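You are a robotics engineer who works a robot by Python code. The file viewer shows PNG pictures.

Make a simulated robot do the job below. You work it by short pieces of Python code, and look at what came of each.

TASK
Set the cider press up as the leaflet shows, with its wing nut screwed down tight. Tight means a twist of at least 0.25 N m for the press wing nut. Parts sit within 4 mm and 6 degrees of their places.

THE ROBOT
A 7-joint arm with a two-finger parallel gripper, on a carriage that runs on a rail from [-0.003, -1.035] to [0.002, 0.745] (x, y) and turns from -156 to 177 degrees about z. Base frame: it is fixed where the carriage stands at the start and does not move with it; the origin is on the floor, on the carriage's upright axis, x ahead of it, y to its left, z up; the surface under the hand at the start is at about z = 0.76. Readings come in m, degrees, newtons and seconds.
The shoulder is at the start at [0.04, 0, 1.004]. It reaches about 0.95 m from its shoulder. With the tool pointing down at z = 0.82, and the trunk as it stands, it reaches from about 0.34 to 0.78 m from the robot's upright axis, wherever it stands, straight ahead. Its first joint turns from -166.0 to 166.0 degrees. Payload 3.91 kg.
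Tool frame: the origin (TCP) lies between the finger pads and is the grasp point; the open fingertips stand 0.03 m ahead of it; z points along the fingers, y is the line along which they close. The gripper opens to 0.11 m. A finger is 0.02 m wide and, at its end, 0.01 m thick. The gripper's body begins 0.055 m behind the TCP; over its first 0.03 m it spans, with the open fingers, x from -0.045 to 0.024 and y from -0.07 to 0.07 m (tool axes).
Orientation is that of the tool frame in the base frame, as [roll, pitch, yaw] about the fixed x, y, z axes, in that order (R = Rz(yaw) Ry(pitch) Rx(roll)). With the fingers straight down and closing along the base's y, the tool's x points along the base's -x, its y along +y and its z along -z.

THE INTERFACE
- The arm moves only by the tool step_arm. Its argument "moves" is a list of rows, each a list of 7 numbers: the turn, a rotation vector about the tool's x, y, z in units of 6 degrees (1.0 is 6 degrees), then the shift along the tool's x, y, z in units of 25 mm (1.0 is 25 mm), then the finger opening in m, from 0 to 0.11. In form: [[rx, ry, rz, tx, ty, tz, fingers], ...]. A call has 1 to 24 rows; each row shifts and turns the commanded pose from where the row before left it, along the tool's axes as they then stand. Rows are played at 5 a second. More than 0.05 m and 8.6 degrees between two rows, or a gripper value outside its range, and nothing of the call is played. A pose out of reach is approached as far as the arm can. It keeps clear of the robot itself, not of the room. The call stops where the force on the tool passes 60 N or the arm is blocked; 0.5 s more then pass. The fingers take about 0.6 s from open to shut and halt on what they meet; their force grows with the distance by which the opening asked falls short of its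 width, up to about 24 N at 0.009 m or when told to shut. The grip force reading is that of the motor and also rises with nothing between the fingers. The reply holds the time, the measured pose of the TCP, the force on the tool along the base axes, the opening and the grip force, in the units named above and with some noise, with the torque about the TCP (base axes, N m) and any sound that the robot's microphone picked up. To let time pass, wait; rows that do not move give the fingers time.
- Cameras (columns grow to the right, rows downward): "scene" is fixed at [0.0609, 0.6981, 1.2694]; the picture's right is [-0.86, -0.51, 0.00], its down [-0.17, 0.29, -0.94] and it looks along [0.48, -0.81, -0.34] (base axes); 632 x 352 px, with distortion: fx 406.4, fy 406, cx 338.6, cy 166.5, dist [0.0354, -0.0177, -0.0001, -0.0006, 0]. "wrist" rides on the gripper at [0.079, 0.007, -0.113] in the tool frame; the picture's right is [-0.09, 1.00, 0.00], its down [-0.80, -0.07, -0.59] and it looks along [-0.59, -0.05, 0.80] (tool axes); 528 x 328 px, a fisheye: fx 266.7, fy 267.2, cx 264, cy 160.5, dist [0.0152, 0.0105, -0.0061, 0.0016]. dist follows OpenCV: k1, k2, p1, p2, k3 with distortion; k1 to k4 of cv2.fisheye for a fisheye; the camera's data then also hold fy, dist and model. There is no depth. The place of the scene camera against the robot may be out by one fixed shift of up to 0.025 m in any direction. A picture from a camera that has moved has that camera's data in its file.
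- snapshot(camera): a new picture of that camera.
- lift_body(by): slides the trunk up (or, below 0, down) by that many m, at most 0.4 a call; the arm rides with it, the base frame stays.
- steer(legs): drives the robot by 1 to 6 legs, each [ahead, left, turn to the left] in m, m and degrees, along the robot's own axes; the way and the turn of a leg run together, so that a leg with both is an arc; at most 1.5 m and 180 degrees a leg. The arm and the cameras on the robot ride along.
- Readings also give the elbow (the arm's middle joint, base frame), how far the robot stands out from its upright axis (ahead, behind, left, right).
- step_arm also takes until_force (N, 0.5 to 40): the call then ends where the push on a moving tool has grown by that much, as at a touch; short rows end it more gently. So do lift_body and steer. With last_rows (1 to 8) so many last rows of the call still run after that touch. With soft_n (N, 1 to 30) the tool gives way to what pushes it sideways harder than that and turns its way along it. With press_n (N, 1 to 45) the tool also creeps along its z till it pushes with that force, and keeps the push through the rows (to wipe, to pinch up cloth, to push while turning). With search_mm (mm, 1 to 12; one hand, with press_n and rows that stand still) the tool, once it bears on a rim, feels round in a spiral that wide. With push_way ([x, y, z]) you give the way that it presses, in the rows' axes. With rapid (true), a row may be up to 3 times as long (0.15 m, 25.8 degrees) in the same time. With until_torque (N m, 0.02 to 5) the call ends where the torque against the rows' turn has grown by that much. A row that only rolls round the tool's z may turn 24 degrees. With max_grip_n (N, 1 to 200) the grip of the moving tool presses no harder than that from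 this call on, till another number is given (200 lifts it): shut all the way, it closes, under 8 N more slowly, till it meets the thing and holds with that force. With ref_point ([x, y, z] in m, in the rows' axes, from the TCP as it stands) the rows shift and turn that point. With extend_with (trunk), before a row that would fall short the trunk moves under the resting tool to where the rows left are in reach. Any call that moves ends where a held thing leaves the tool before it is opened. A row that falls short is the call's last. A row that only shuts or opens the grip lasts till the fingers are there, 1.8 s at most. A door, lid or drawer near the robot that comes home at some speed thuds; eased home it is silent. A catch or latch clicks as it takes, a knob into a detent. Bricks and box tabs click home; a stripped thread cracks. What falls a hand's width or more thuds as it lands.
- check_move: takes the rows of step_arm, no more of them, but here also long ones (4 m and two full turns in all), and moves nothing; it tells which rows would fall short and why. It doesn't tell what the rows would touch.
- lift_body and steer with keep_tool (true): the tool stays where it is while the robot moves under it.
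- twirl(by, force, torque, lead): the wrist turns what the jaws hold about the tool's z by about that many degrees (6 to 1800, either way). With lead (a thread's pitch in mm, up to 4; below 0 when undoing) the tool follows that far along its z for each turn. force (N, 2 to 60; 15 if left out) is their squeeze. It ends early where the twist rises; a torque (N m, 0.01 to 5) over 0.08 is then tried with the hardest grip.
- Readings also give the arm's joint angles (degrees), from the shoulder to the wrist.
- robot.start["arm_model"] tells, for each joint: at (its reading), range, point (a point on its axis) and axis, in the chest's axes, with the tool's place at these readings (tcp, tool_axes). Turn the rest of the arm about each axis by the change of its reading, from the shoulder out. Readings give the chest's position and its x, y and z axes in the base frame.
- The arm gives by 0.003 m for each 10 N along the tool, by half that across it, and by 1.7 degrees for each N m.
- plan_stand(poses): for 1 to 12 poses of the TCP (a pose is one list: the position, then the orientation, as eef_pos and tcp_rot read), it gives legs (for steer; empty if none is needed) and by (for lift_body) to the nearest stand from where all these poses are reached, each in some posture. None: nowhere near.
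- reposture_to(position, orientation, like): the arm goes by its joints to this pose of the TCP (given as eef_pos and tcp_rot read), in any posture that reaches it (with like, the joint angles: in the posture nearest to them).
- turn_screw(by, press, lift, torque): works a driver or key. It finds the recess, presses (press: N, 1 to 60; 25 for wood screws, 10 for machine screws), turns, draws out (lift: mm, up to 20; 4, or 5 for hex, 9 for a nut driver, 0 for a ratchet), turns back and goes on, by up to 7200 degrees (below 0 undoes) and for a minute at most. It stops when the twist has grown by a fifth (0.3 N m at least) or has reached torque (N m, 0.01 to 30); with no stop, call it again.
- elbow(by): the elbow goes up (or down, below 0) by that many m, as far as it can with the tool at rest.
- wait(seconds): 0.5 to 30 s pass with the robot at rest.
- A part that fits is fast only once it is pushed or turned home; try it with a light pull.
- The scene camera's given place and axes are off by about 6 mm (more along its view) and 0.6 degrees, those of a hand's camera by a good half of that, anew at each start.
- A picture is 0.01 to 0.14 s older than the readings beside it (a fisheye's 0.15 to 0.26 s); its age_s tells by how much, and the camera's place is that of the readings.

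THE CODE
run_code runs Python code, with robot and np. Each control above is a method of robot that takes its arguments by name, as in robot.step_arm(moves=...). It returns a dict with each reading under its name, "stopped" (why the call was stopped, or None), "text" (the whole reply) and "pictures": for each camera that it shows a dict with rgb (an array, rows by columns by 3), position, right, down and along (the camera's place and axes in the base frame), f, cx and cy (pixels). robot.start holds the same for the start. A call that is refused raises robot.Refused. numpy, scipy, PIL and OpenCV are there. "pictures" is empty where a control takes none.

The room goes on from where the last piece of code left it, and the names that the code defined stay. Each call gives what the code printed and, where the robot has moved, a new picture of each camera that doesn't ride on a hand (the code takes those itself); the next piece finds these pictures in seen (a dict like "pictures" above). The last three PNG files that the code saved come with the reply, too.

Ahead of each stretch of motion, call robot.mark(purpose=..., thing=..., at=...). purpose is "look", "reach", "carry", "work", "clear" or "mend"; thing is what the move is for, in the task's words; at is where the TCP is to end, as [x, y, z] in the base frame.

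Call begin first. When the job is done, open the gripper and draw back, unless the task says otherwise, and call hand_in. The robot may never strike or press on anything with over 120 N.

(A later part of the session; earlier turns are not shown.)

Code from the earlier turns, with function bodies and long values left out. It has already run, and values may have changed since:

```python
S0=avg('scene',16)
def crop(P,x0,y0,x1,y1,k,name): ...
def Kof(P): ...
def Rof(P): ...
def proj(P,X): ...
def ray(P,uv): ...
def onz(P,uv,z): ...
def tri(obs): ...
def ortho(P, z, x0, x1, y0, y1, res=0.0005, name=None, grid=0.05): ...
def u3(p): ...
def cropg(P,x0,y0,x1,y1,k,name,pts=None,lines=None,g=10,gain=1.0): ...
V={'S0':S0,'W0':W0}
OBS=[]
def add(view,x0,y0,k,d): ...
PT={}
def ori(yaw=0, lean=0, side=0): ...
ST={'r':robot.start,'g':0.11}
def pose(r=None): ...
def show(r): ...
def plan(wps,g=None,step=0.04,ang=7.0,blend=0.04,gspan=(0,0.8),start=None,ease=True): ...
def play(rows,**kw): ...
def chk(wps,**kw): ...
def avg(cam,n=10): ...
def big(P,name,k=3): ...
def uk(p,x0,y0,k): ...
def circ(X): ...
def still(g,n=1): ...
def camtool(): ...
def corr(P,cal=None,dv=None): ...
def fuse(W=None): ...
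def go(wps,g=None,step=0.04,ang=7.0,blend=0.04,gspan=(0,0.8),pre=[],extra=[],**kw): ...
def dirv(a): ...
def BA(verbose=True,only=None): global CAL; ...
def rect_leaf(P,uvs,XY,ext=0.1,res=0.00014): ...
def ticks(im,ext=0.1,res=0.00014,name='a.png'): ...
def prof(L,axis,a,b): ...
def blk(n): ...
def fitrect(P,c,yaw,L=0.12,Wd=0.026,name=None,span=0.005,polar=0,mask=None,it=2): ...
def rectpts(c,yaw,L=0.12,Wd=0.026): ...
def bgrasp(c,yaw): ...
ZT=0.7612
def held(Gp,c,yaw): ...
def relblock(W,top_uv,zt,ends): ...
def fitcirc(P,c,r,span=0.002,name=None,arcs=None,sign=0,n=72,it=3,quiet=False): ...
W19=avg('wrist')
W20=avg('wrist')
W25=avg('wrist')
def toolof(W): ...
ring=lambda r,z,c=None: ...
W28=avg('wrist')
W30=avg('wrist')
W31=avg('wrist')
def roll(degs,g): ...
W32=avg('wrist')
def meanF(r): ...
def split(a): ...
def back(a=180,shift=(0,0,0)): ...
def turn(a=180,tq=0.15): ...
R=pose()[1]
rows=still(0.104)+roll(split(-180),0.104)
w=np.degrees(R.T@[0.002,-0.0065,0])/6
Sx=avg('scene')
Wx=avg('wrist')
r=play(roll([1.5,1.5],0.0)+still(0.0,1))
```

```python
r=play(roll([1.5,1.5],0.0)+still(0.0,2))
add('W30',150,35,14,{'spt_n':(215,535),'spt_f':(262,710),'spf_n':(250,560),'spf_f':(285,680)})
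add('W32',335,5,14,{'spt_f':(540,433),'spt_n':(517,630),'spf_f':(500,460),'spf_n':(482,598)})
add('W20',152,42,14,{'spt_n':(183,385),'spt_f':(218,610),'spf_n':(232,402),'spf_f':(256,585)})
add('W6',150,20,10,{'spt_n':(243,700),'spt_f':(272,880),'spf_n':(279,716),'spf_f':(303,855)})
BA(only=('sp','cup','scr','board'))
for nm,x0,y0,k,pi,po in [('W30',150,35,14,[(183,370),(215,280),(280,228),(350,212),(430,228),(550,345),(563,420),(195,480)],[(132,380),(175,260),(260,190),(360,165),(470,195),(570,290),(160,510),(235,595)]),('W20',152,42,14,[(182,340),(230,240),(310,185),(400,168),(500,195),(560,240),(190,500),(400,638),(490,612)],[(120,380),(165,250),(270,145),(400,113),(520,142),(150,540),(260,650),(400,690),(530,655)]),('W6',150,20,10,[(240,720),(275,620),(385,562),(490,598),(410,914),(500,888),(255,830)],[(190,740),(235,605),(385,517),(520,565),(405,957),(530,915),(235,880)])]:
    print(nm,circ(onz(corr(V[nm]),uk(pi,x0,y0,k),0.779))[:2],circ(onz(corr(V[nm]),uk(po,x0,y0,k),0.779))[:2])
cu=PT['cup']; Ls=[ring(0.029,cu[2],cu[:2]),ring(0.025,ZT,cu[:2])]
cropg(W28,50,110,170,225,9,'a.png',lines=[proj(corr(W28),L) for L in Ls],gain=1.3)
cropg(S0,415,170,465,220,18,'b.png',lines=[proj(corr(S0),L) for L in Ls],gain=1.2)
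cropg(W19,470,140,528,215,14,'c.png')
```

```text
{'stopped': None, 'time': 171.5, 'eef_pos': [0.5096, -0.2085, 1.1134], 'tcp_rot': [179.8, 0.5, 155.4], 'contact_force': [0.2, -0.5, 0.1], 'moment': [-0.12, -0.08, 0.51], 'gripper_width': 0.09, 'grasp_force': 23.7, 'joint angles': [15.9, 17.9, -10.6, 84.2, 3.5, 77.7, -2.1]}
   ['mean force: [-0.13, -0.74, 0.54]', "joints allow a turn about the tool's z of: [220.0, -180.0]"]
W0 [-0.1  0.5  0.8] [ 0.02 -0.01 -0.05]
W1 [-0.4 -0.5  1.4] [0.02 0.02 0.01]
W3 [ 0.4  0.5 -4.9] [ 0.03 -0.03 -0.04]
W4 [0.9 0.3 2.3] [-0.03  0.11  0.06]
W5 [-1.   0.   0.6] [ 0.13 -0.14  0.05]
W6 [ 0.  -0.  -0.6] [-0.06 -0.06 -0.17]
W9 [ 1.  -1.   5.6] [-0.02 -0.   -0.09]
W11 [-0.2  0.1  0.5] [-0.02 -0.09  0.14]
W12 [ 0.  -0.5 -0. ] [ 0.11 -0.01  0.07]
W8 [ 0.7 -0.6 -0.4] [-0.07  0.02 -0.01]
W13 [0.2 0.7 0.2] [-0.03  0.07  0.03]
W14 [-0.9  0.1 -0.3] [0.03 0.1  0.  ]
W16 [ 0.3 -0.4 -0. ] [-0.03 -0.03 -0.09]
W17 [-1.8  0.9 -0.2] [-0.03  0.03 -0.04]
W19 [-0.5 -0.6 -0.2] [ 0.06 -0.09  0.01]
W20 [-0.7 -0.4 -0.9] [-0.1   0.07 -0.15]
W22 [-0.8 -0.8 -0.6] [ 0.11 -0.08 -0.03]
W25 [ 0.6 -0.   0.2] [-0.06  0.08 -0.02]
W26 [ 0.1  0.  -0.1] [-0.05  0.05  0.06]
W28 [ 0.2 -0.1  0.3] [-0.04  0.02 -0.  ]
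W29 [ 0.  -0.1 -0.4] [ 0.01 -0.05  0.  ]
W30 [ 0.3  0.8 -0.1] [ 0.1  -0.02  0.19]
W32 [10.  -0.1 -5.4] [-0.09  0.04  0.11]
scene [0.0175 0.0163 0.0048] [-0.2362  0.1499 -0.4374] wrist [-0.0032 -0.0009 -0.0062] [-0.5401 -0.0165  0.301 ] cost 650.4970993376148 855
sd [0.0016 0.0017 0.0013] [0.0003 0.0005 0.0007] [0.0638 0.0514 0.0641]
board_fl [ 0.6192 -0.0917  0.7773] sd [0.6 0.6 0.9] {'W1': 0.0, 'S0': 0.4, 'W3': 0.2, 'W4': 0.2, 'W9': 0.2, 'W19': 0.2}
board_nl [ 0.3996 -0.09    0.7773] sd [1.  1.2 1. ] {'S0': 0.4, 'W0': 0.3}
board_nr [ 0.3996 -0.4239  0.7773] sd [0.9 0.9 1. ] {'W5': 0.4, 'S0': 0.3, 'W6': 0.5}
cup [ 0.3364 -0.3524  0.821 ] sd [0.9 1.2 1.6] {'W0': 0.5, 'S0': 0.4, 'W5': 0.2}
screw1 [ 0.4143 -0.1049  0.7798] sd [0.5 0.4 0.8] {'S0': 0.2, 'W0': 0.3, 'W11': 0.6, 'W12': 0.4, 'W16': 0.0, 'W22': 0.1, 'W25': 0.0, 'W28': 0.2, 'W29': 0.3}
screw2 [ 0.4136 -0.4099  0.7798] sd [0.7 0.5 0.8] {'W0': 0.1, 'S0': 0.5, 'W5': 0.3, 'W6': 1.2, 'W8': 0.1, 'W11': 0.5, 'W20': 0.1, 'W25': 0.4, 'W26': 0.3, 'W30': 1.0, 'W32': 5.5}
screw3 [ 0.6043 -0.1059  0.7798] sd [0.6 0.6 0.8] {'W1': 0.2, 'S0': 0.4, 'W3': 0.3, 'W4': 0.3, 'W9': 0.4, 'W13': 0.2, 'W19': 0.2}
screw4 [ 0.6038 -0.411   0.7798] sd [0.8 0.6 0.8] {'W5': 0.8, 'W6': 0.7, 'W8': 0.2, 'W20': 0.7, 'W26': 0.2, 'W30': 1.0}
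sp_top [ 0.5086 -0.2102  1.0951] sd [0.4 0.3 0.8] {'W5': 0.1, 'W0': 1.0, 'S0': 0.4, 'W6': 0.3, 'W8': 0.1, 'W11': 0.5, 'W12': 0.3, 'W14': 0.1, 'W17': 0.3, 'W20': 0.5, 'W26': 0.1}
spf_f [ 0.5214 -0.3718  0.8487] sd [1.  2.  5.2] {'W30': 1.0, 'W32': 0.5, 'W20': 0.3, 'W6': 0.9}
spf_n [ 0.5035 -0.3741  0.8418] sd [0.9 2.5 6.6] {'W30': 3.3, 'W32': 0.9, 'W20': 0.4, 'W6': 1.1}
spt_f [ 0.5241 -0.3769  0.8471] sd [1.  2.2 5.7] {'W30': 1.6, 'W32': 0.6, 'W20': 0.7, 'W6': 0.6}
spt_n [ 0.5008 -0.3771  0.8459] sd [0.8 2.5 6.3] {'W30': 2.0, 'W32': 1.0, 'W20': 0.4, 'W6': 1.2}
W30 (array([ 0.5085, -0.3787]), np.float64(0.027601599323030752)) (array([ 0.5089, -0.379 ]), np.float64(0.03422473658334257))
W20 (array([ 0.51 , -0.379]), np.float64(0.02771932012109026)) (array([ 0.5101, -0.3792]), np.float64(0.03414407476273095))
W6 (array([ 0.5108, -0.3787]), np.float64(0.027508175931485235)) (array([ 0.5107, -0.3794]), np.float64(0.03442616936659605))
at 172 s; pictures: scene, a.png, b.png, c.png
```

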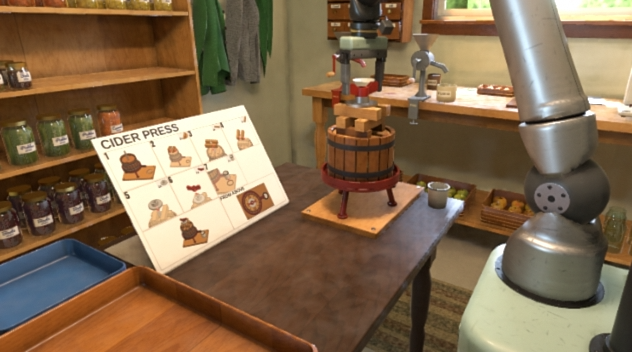

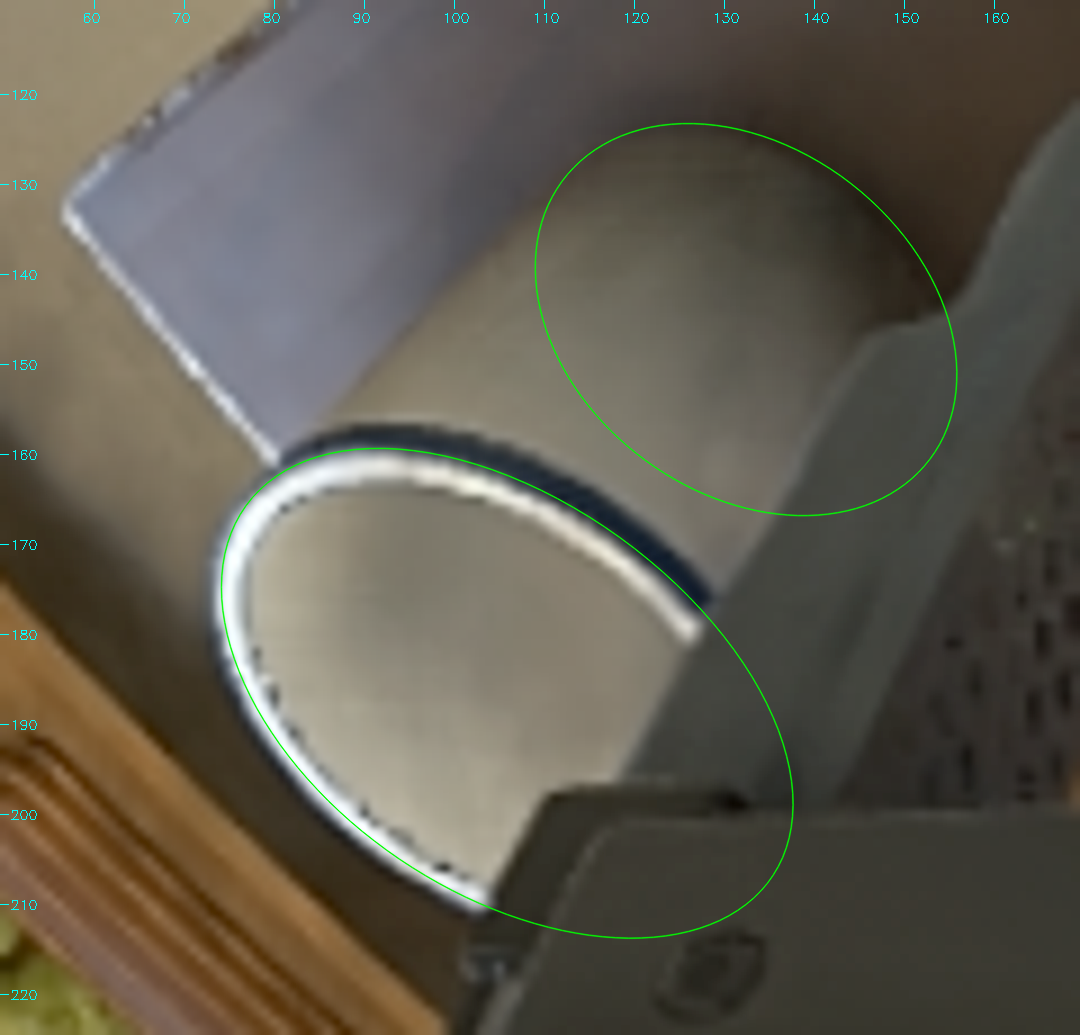

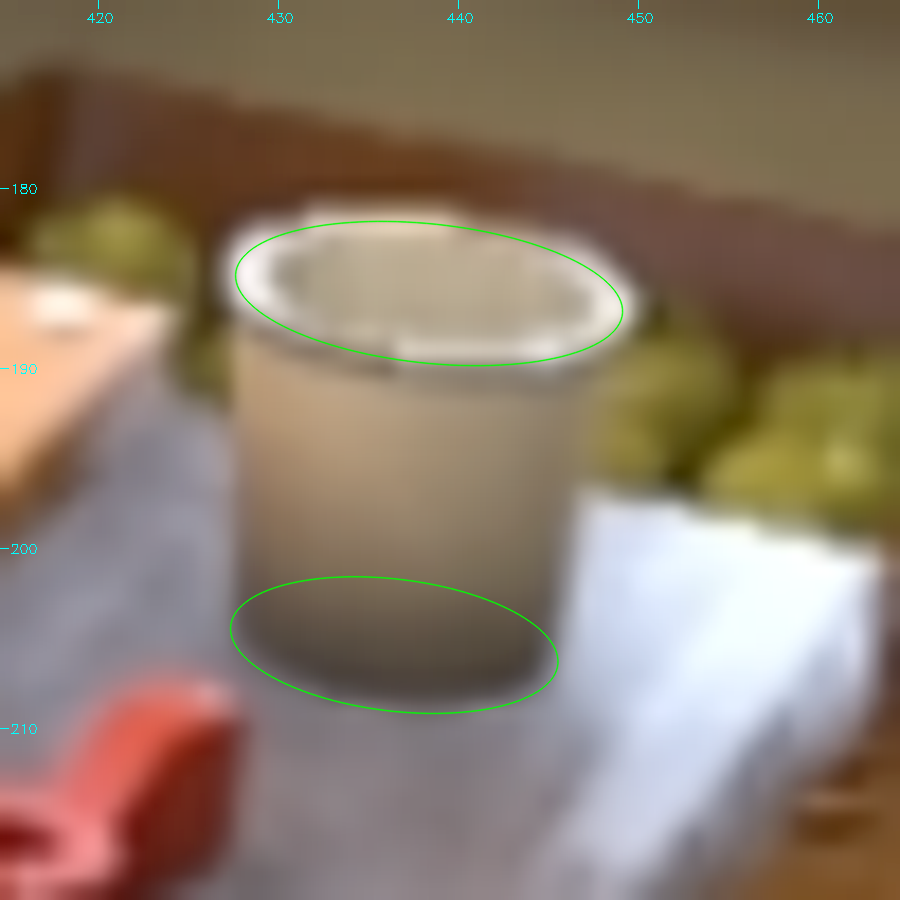

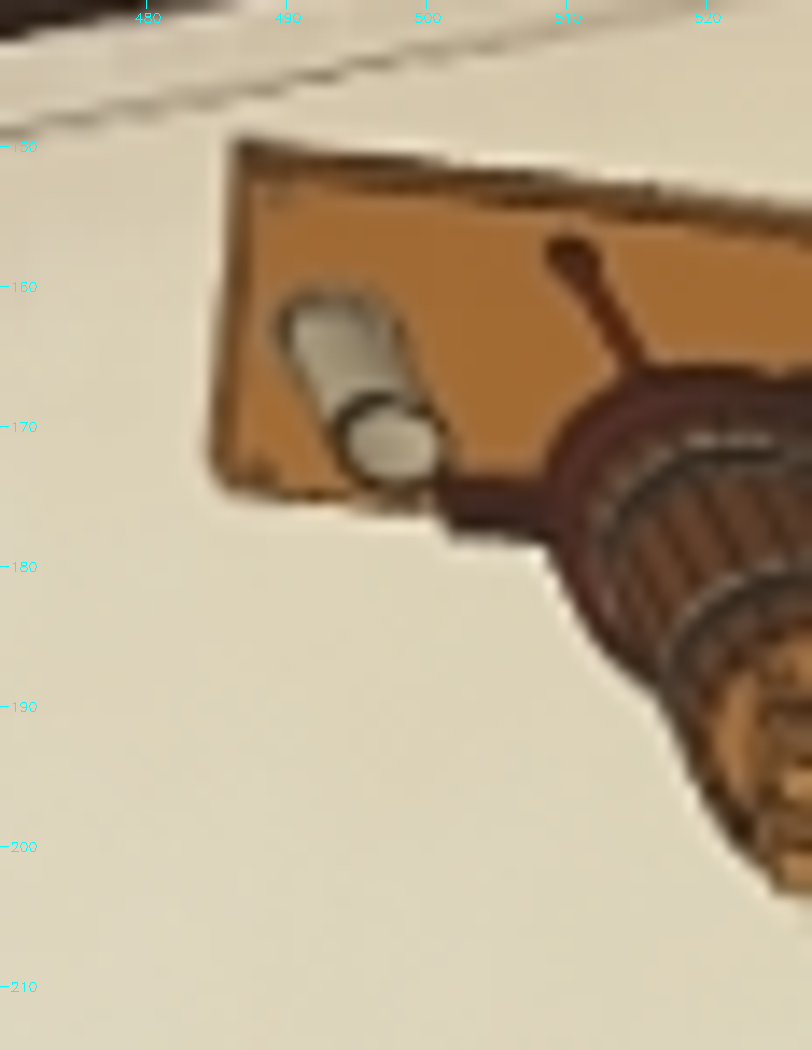

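```python
OBS[:]=[o for o in OBS if not(o[0]=='W32' and o[1][0]=='g')]
add('W32',0,0,3,{'g6':(1024,117),'g7':(985,43),'g4':(1018,268),'g5':(1032,198)})
BA(only=('sp','cup','scr','board'))
for nm,x0,y0,k,pi,po in [('W30',150,35,14,[(183,370),(215,280),(280,228),(350,212),(430,228),(550,345),(563,420),(195,480)],[(132,380),(175,260),(260,190),(360,165),(470,195),(570,290),(160,510),(235,595)]),('W20',152,42,14,[(182,340),(230,240),(310,185),(400,168),(500,195),(560,240),(190,500),(400,638),(490,612)],[(120,380),(165,250),(270,145),(400,113),(520,142),(150,540),(260,650),(400,690),(530,655)])]:
    print(nm,circ(onz(corr(V[nm]),uk(pi,x0,y0,k),0.779))[:2],circ(onz(corr(V[nm]),uk(po,x0,y0,k),0.779))[:2])
RC=np.array([0.5097,-0.379])
Ls=[ring(0.028,0.781,RC),ring(0.034,0.777,RC)]
cropg(W25,20,205,100,315,12,'a.png',lines=[proj(corr(W25),L) for L in Ls],pts=proj(corr(W25),[PT[k] for k in ('spt_n','spt_f','spf_n','spf_f')]),gain=1.4)
cropg(S0,375,155,425,205,18,'b.png',pts=proj(corr(S0),[PT[k] for k in ('spt_n','spf_n')]),gain=1.5)
```

```text
W0 [0.1 0.5 0.5] [-0.02  0.02 -0.05]
W1 [-0.4 -0.3  1.6] [0.02 0.01 0.  ]
W3 [ 0.2  0.6 -4.7] [ 0.02 -0.03 -0.04]
W4 [0.6 0.4 2.5] [-0.03  0.1   0.06]
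W5 [-0.5  0.2  0.7] [ 0.1  -0.12  0.05]
W6 [ 0.1  0.2 -0.5] [ 0.06 -0.12 -0.  ]
W9 [ 0.7 -1.   5.8] [-0.02 -0.   -0.09]
W11 [-0.1  0.3  0.6] [-0.1  -0.05  0.1 ]
W12 [ 0.1 -0.5 -0.2] [0.03 0.05 0.04]
W8 [ 0.7 -0.4 -0.2] [-0.05  0.01  0.  ]
W13 [-0.   0.5  0.2] [-0.03  0.05  0.04]
W14 [ 0.2 -0.6 -0.7] [ 0.09  0.03 -0.09]
W16 [ 0.2 -0.5  0. ] [-0.02 -0.04 -0.09]
W17 [-0.5  0.  -0.2] [-0.04  0.05  0.01]
W19 [-0.6 -0.4 -0.2] [ 0.08 -0.07  0.02]
W20 [-0.6 -0.3 -0.4] [-0.01 -0.   -0.03]
W22 [-1.  -0.8 -0.6] [ 0.12 -0.09 -0.03]
W25 [ 0.5 -0.   0.2] [-0.05  0.05  0.01]
W26 [ 0.2  0.2 -0.1] [-0.06  0.05  0.09]
W28 [0.2 0.  0.3] [-0.04  0.04 -0.  ]
W29 [-0.1 -0.  -0.4] [ 0.03 -0.03 -0.  ]
W30 [ 0.1  0.9 -0.1] [-0.06  0.04  0.07]
W32 [-0.1  0.4  0. ] [-0.02  0.01 -0.03]
scene [0.017  0.0162 0.0052] [-0.256   0.1326 -0.4832] wrist [-0.003   0.0003 -0.0053] [-0.3943 -0.0334  0.2413] cost 203.54728756869417 860
sd [0.0016 0.0017 0.0013] [0.0002 0.0004 0.0007] [0.0563 0.0496 0.0613]
board_fl [ 0.6199 -0.0915  0.7771] sd [0.5 0.6 0.9] {'W1': 0.1, 'S0': 0.3, 'W3': 0.2, 'W4': 0.2, 'W9': 0.2, 'W19': 0.2}
board_nl [ 0.4004 -0.0898  0.777 ] sd [0.9 1.2 1. ] {'S0': 0.4, 'W0': 0.4}
board_nr [ 0.3997 -0.4237  0.7771] sd [0.7 0.8 1. ] {'W5': 0.3, 'S0': 0.1, 'W6': 0.3}
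cup [ 0.3375 -0.3526  0.8206] sd [0.8 1.2 1.6] {'W0': 0.5, 'S0': 0.5, 'W5': 0.2}
screw1 [ 0.4152 -0.1049  0.7794] sd [0.4 0.3 0.8] {'S0': 0.2, 'W0': 0.3, 'W11': 0.5, 'W12': 0.3, 'W16': 0.1, 'W22': 0.2, 'W25': 0.1, 'W28': 0.2, 'W29': 0.2}
screw2 [ 0.4141 -0.4099  0.7797] sd [0.5 0.5 0.8] {'W0': 0.3, 'S0': 0.5, 'W5': 0.0, 'W6': 0.4, 'W8': 0.2, 'W11': 0.2, 'W20': 0.6, 'W25': 0.3, 'W26': 0.3, 'W30': 0.3, 'W32': 0.3}
screw3 [ 0.6051 -0.1056  0.7795] sd [0.5 0.5 0.8] {'W1': 0.2, 'S0': 0.4, 'W3': 0.3, 'W4': 0.2, 'W9': 0.4, 'W13': 0.1, 'W19': 0.2}
screw4 [ 0.604  -0.4108  0.7796] sd [0.6 0.6 0.8] {'W5': 0.4, 'W6': 0.1, 'W8': 0.1, 'W20': 0.2, 'W26': 0.0, 'W30': 0.2}
sp_top [ 0.5099 -0.2099  1.0946] sd [0.3 0.3 0.8] {'W5': 0.4, 'W0': 1.1, 'S0': 0.4, 'W6': 0.1, 'W8': 0.1, 'W11': 0.4, 'W12': 0.1, 'W14': 0.1, 'W17': 0.1, 'W20': 0.2, 'W26': 0.0}
spf_f [ 0.5174 -0.3614  0.8757] sd [0.5 1.  2.4] {'W30': 0.6, 'W32': 0.4, 'W20': 0.4, 'W6': 0.4}
spf_n [ 0.5013 -0.3617  0.8745] sd [0.5 1.  2.4] {'W30': 0.6, 'W32': 0.5, 'W20': 0.4, 'W6': 0.5}
spt_f [ 0.52   -0.3658  0.8751] sd [0.5 0.9 2.1] {'W30': 0.3, 'W32': 0.4, 'W20': 0.1, 'W6': 0.3}
spt_n [ 0.4984 -0.3657  0.8748] sd [0.5 0.9 2.1] {'W30': 0.1, 'W32': 0.4, 'W20': 0.2, 'W6': 0.5}
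W30 (array([ 0.5105, -0.3789]), np.float64(0.02762198501214106)) (array([ 0.5108, -0.3792]), np.float64(0.03425280530341081))
W20 (array([ 0.5095, -0.3792]), np.float64(0.02772340993353843)) (array([ 0.5096, -0.3794]), np.float64(0.034146730259278966))
at 172 s; pictures: a.png, b.png
```

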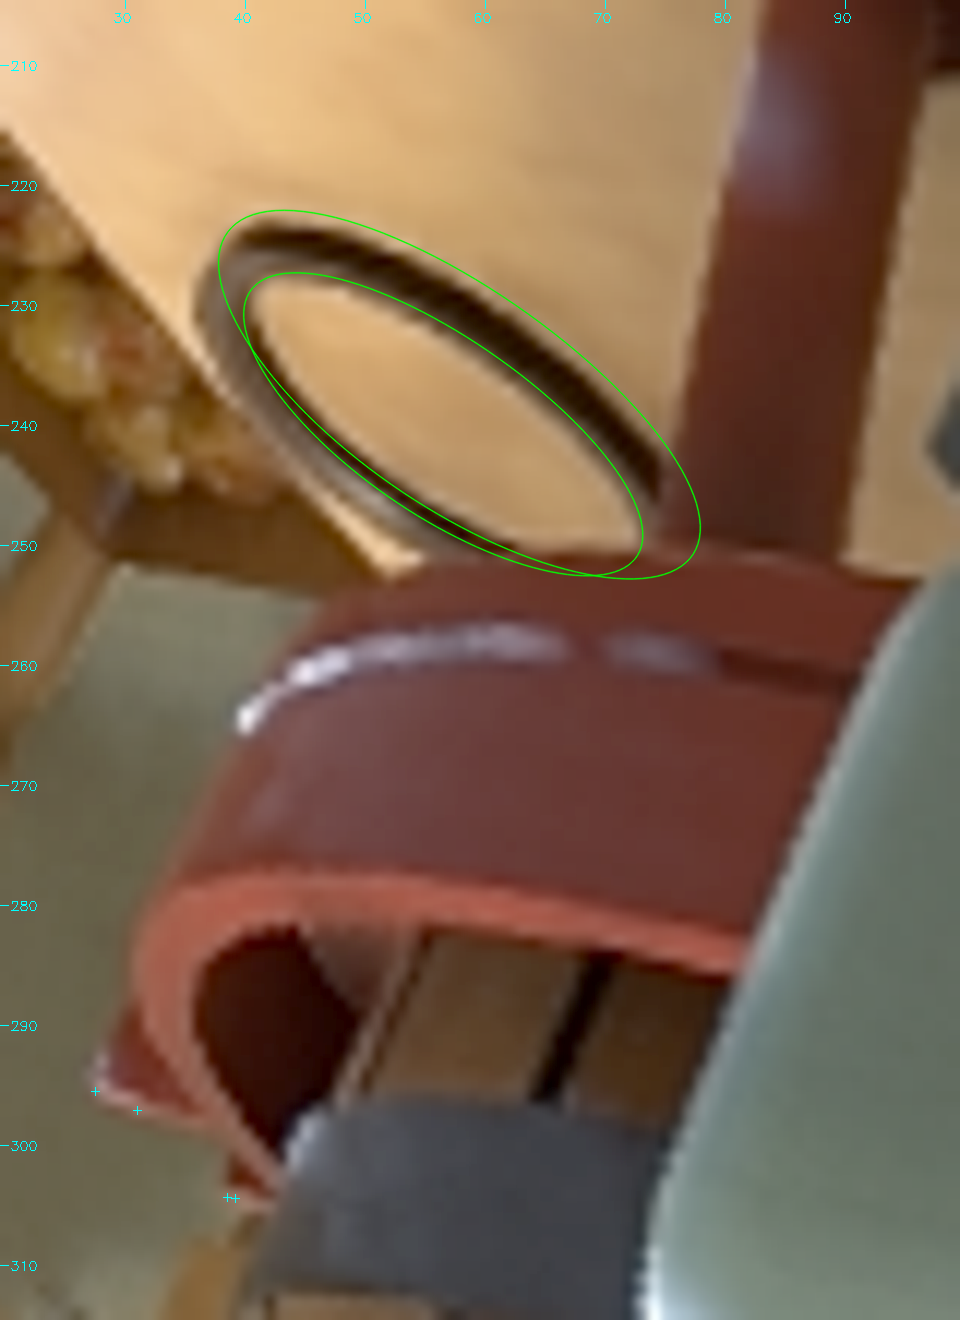

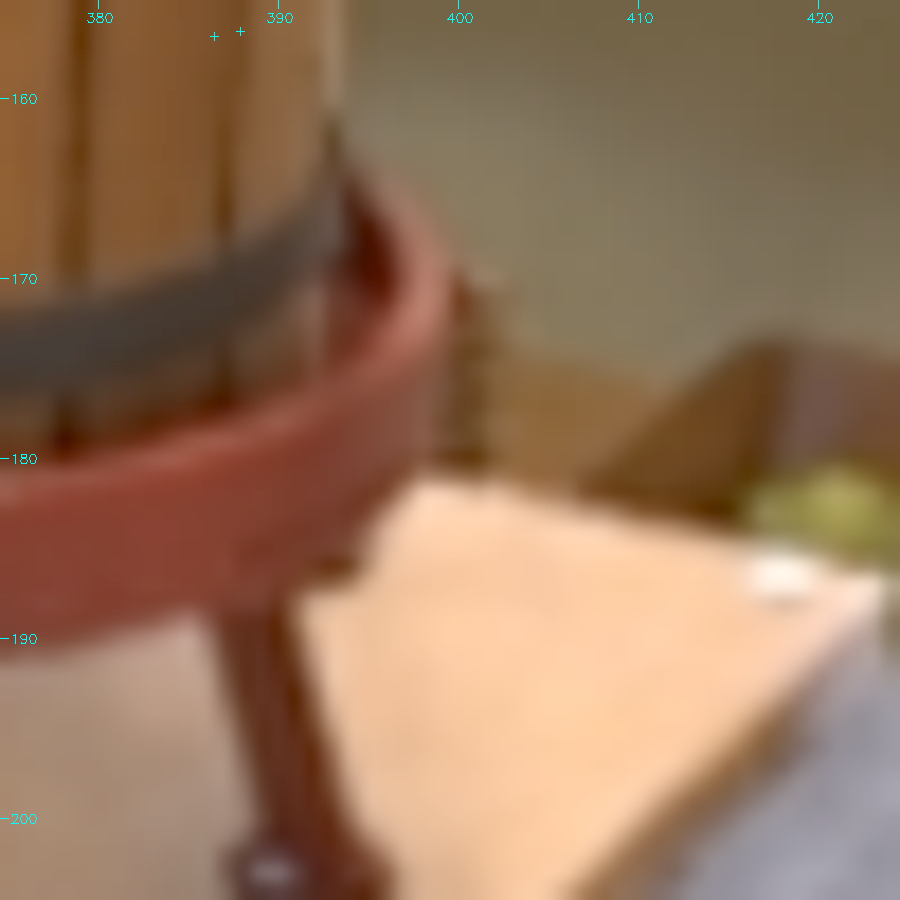

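```python
robot.mark(purpose='clear',thing='wing nut',at=list(pose()[0]))
play(still(0.104))
p,R=pose(); ST['cmd']=(p,R)
RCU=ori(45,0); cu=PT['cup']; G=np.r_[cu[:2]+[0,0.002],cu[2]+0.004]
wp=[(p+[0,0,0.048],ori(-25,0)),([0.41,-0.30,1.14],ori(0,0)),([0.35,-0.345,1.03],ori(28,0)),(G+[0,0,0.10],RCU),(G+[0,0,0.045],RCU)]
chk(wp+[(G,RCU)],start=ST['cmd'])
robot.mark(purpose='reach',thing='cup',at=list(G))
go(wp,g=0.088,gspan=(0.4,0.9),blend=0.02,extra=still(0.088,3))
W33=avg('wrist'); V['W33']=W33; big(W33,'w.png'); p,R=toolof(W33); print(p)
cc,rc=fitcirc(W33,cu,0.029,span=0.003,sign=-1,name='a.png')
Sx=avg('scene'); cropg(Sx,310,60,470,220,7,'b.png',gain=1.3)
```

```text
{'stopped': None, 'time': 172.1, 'eef_pos': [0.5096, -0.2085, 1.1134], 'tcp_rot': [179.8, 0.5, 154.5], 'contact_force': [-0.1, 0.6, 0.2], 'moment': [0.0, 0.0, 0.02], 'gripper_width': 0.1034, 'grasp_force': 0.0, 'joint angles': [15.8, 17.9, -10.7, 84.2, 3.5, 77.7, -1.2]}
   ['mean force: [0.06, -0.13, -0.12]', "joints allow a turn about the tool's z of: [220.0, -180.0]"]
15 every row is in reach
{'stopped': None, 'time': 175.6, 'eef_pos': [0.3374, -0.3481, 0.8686], 'tcp_rot': [180.0, -0.3, -134.9], 'contact_force': [-0.2, 0.2, 0.1], 'moment': [-0.01, 0.01, 0.03], 'gripper_width': 0.0885, 'grasp_force': 0.1, 'joint angles': [42.6, 26.3, -8.2, 114.7, 5.3, 39.4, -99.2]}
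   ['mean force: [0.2, -0.41, 0.3]', "joints allow a turn about the tool's z of: [320.0, -130.0]"]
  rows 17 err mm [-0.1  2.5 -1. ] deg [-0.21  0.21  0.1 ]
[ 0.3387 -0.3497  0.8683]
circle [ 0.3379 -0.3537  0.8206] 0.0286 med 0.00015
at 176 s; pictures: scene, w.png, a.png, b.png
```

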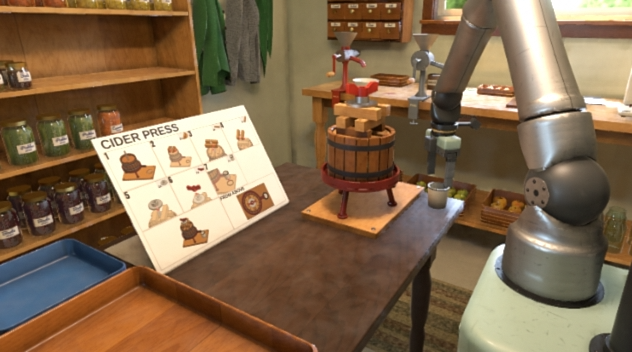

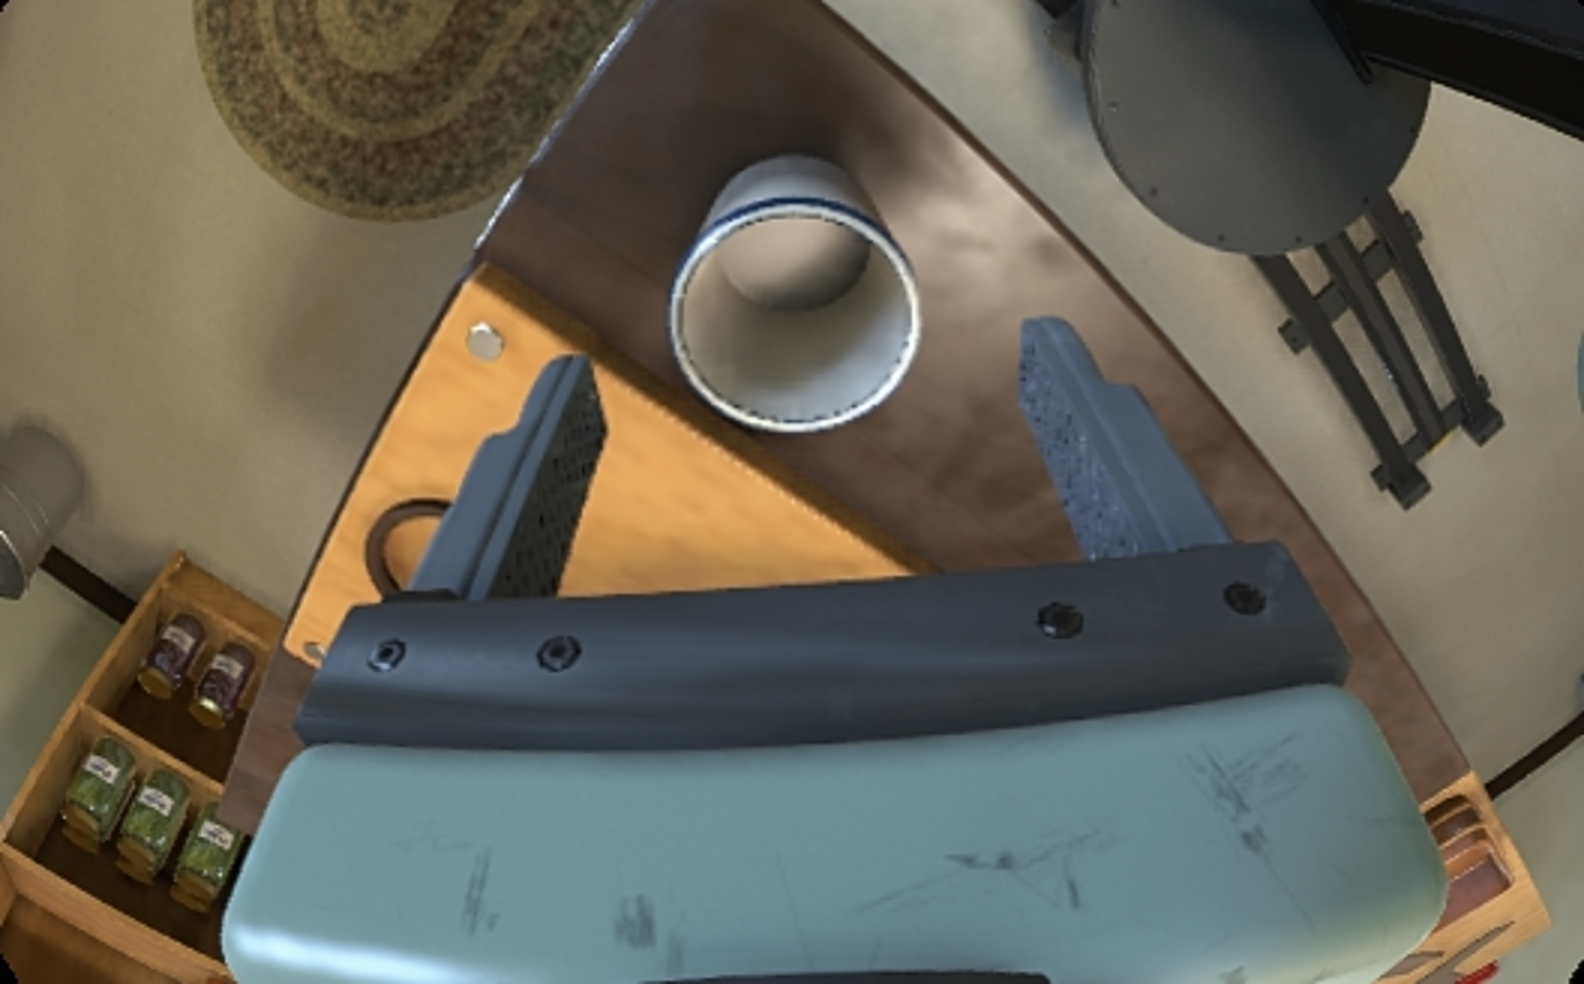

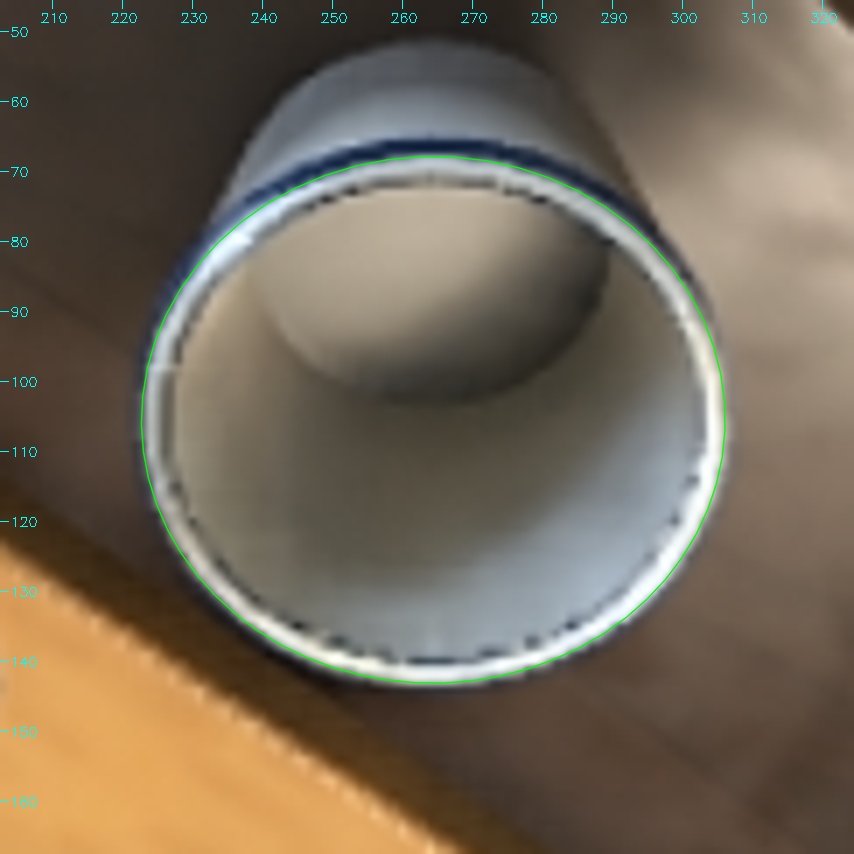

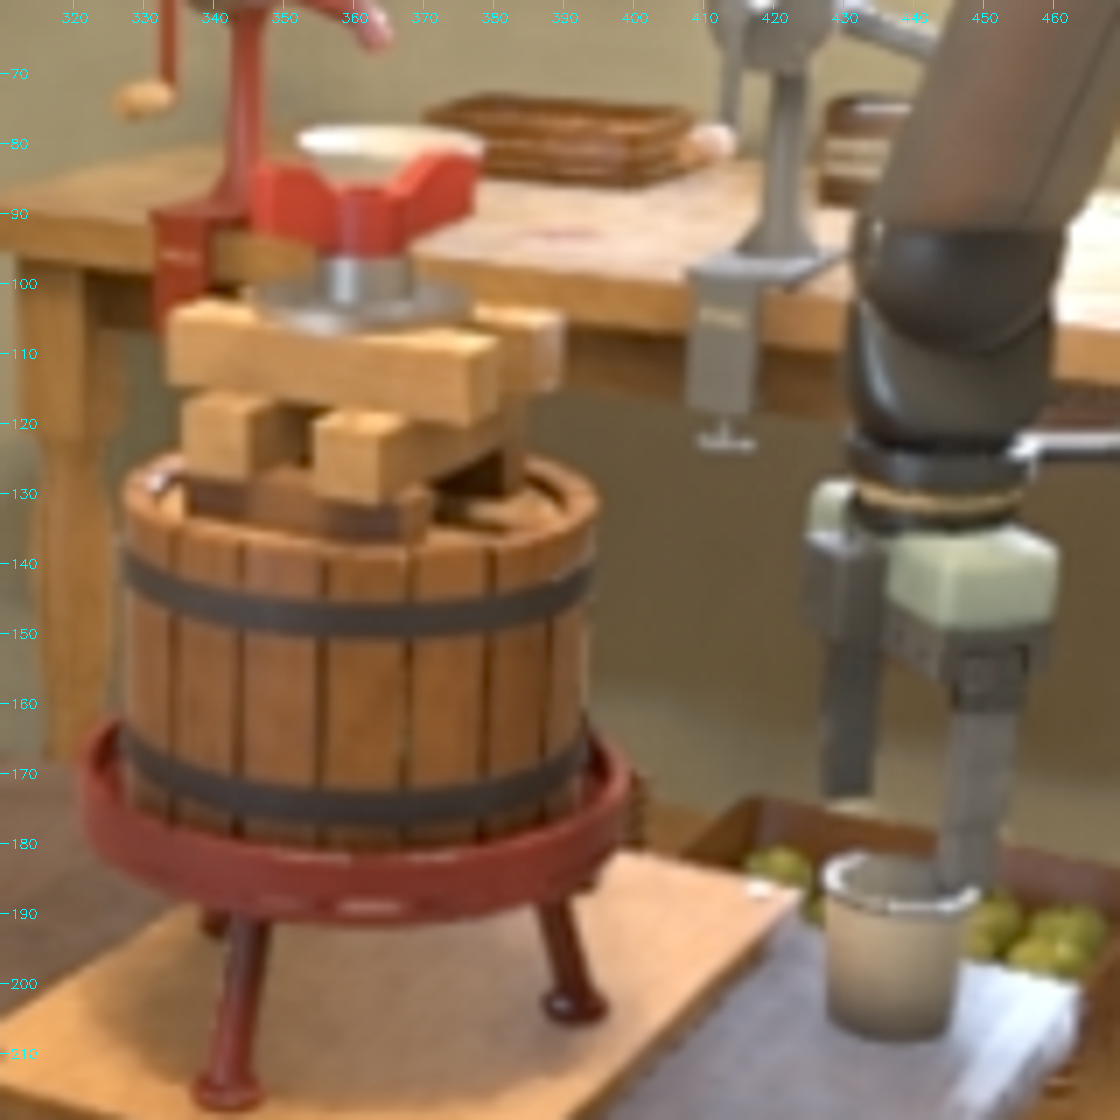

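```python
c0=ST['cmd'][0]; G=c0+np.r_[(cc-p)[:2]*0.9,0.827-0.8685]
r=go([(G+[0,0,0.025],RCU),(G,RCU)],g=0.08,step=0.012,blend=0.006,until_force=4)
assert not r['stopped']
r=play(still(0.0),max_grip_n=15); assert abs(r['gripper_width']-0.057)<0.005
Wx=avg('wrist'); p,R=toolof(Wx); c1,_=fitcirc(Wx,cc,0.0286,span=0.003,sign=-1); inh=R.T@(c1-p); print('in hand',inh)
GpU=ST['cmd'][0]; upU=(pose()[0][2]+p[2])/2-ZT; print(upU)
RP=ori(90,0); T=np.r_[RC+[0.0005,0.002],0.777+upU]
wp=[(GpU+[0.004,-0.002,0.04],ori(48,0)),([0.43,-0.395,T[2]+0.02],ori(76,0)),(T+[-0.008,-0.022,0.013],RP),(T+[0,-0.005,0.012],RP)]
chk(wp,start=ST['cmd'])
robot.mark(purpose='carry',thing='cup',at=list(T))
go(wp,step=0.022,blend=0.02,extra=still(0.0,3))
W34=avg('wrist'); V['W34']=W34; big(W34,'w.png'); p,R=toolof(W34); print(p)
Ls=[ring(0.028,0.781,RC),ring(0.034,0.777,RC),ring(0.0286,(p+R@inh)[2],(p+R@inh)[:2])]
cropg(W34,190,40,350,200,7,'a.png',lines=[proj(corr(W34),L) for L in Ls],gain=1.2)
```

```text
{'stopped': None, 'time': 177.8, 'eef_pos': [0.3356, -0.3509, 0.8268], 'tcp_rot': [179.8, -0.3, -135.0], 'contact_force': [0.7, -0.6, -0.4], 'moment': [0.03, 0.05, 0.02], 'gripper_width': 0.0815, 'grasp_force': 0.1, 'joint angles': [43.9, 31.2, -7.2, 115.0, 6.2, 34.2, -100.2]}
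   ["joints allow a turn about the tool's z of: [320.0, -130.0]"]
  rows 5 err mm [-1.2  2.4 -1. ] deg [-0.07  0.35 -0.  ]
{'stopped': None, 'time': 179.1, 'eef_pos': [0.3359, -0.3525, 0.8273], 'tcp_rot': [179.8, -0.3, -135.0], 'contact_force': [-0.7, 0.2, 0.4], 'moment': [0.02, 0.0, 0.01], 'gripper_width': 0.0568, 'grasp_force': 13.4, 'joint angles': [43.9, 31.3, -7.1, 115.0, 6.2, 34.1, -100.2]}
   ['mean force: [-0.04, 0.03, 0.01]', "joints allow a turn about the tool's z of: [320.0, -130.0]"]
circle [ 0.3391 -0.3531  0.8206] 0.029 med 0.00012
in hand [-0.0014  0.      0.0086]
0.06706324122240614
9 every row is in reach
{'stopped': None, 'time': 182.2, 'eef_pos': [0.5093, -0.3823, 0.8571], 'tcp_rot': [-179.9, -0.1, -90.3], 'contact_force': [1.5, 0.0, -1.1], 'moment': [-0.01, 0.04, -0.01], 'gripper_width': 0.0568, 'grasp_force': 13.6, 'joint angles': [42.2, 44.8, 4.6, 82.1, -4.1, 53.1, -126.2]}
   ['mean force: [0.03, 0.39, -0.84]', "joints allow a turn about the tool's z of: [340.0, -80.0]"]
  rows 15 err mm [-0.9 -0.3  1. ] deg [-0.1 -0.1 -0.3]
[ 0.5098 -0.3839  0.8566]
at 182 s; pictures: scene, w.png, a.png
```

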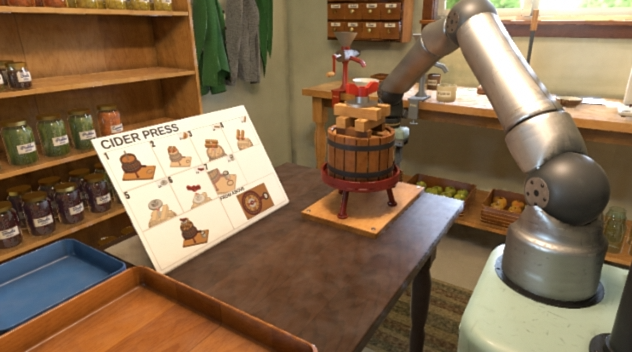

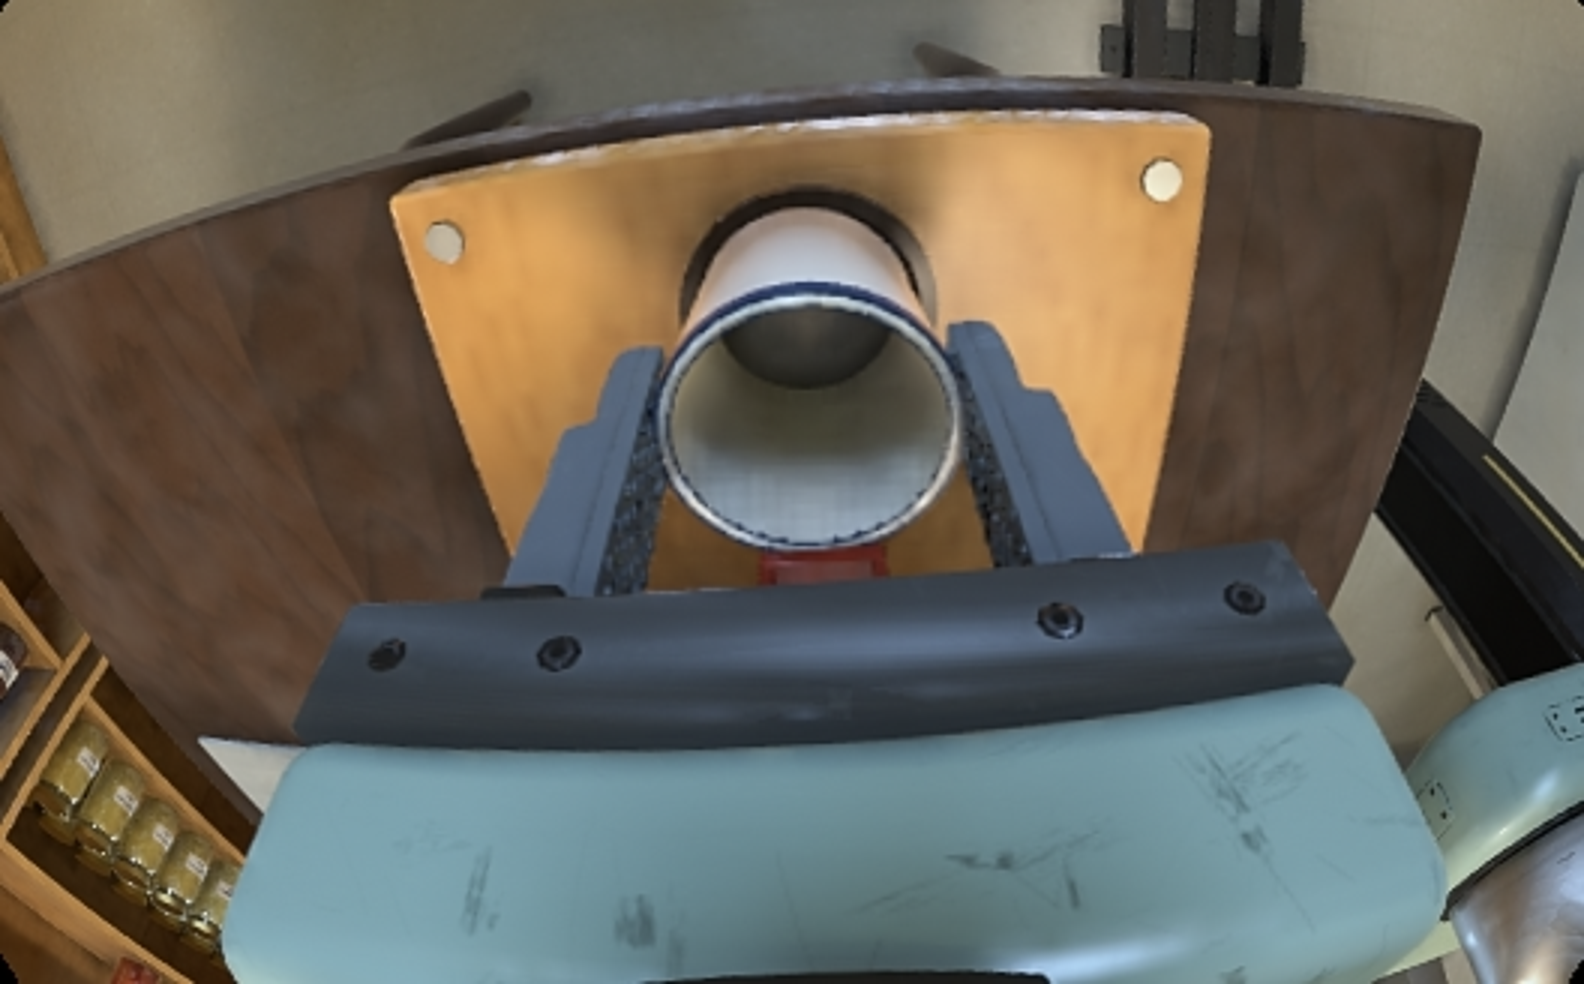

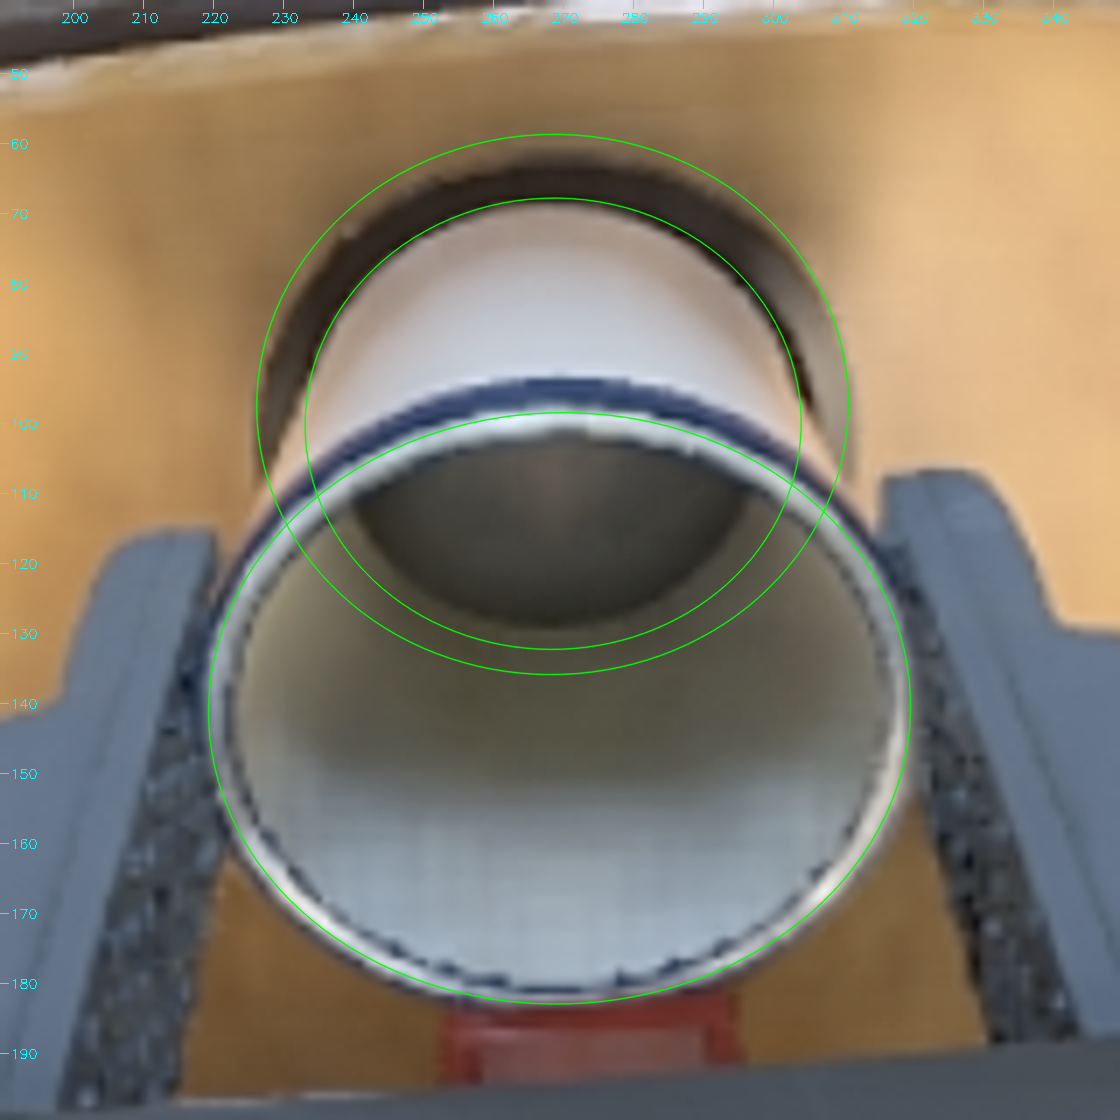

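```python
Wc=corr(W34); s=onz(Wc,[u3((1161,180)),u3((444,242))],0.7796); print(s,np.linalg.norm(s[0]-s[1]))
rc_=s.mean(0)[:2]+[0.0002,0.0311]; print('ring',rc_)
print('ring edge',onz(Wc,uk((553,155),190,40,7),0.777),onz(Wc,uk([(255,440),(855,440)],190,40,7),0.781).mean(0))
ct,_=fitcirc(W34,p+R@inh,0.029,sign=-1,arcs=[(-180,0)])
fb,_=fitcirc(W34,ct-[0,0,0.056],0.0225,span=0.003,sign=1,arcs=[(35,145)])
print('on table'); fb0,_=fitcirc(Wx,c1-[0,0,0.056],0.0225,span=0.003,sign=1,arcs=[(-10,100)]); print(fb0-c1,fb-ct)
print('foot near edge',onz(Wc,uk((553,203),190,40,7),ct[2]-0.0594)-ct,'on table',(onz(corr(W33),u3((795,155)),ZT)-cc)@dirv(45))
```

```text
[[ 0.4143 -0.4093  0.7796]
 [ 0.6042 -0.4099  0.7796]] 0.18987205063000592
ring [ 0.5095 -0.3785]
ring edge [ 0.5068 -0.4105  0.777 ] [ 0.5094 -0.3788  0.781 ]
circle [ 0.5097 -0.3827  0.848 ] 0.0288 med 0.00011
circle [ 0.5101 -0.3823  0.792 ] 0.0222 med 0.00012
on table
circle [ 0.3387 -0.3553  0.7646] 0.0243 med 0.00026
[-0.0004 -0.0022 -0.056 ] [ 0.0003  0.0004 -0.056 ]
foot near edge [-0.0026 -0.0259 -0.0594] on table -0.025163054232408173
at 182 s; pictures: none, as the robot has not moved
```

```python
c0=ST['cmd'][0]; T=c0+[-0.0003,0.0045,0]; T[2]=0.777+upU
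r=go([(T+[0,0,0.008],RP),(T+[0,0,-0.006],RP)],step=0.004,blend=0.002,until_force=2.5)
W35=avg('wrist'); big(W35,'w.png'); p,R=toolof(W35); print(p,p[2]-upU)
ct,_=fitcirc(W35,p+R@inh,0.029,sign=-1,arcs=[(-180,0)])
s=[fitcirc(W35,PT[k],0.005,span=0.003)[0] for k in ('screw2','screw4')]; print(ct[:2]-np.mean(s,0)[:2]-[0.0002,0.0311],np.linalg.norm(s[0]-s[1]))
cropg(W35,190,40,350,200,7,'a.png',gain=1.5)
```

```text
{'stopped': "stopped in row 6: the force on the tool changed by as much as was asked; the commanded pose now lies on the row's line, as far along as the tool got", 'time': 183.9, 'eef_pos': [0.5092, -0.3795, 0.8446], 'tcp_rot': [180.0, 0.1, -89.9], 'contact_force': [0.3, 1.3, 0.2], 'moment': [0.03, 0.01, -0.01], 'gripper_width': 0.0568, 'grasp_force': 13.4, 'joint angles': [42.1, 45.6, 4.8, 82.8, -4.2, 51.9, -126.2]}
   ["joints allow a turn about the tool's z of: [340.0, -80.0]", "stopped in row 6: the force on the tool changed by as much as was asked; the commanded pose now lies on the row's line, as far along as the tool got"]
  rows 7 err mm [-0.4 -1.9  6.5] deg [0.1 0.  0.1]
[ 0.5099 -0.3804  0.8448] 0.7777603634096504
circle [ 0.5098 -0.3791  0.8362] 0.0288 med 0.0001
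circle [ 0.4141 -0.41    0.7797] 0.0057 med 0.00021
circle [ 0.6046 -0.41    0.7796] 0.0056 med 0.00024
[ 0.0003 -0.0003] 0.19055040206428547
at 184 s; pictures: scene, w.png, a.png
```

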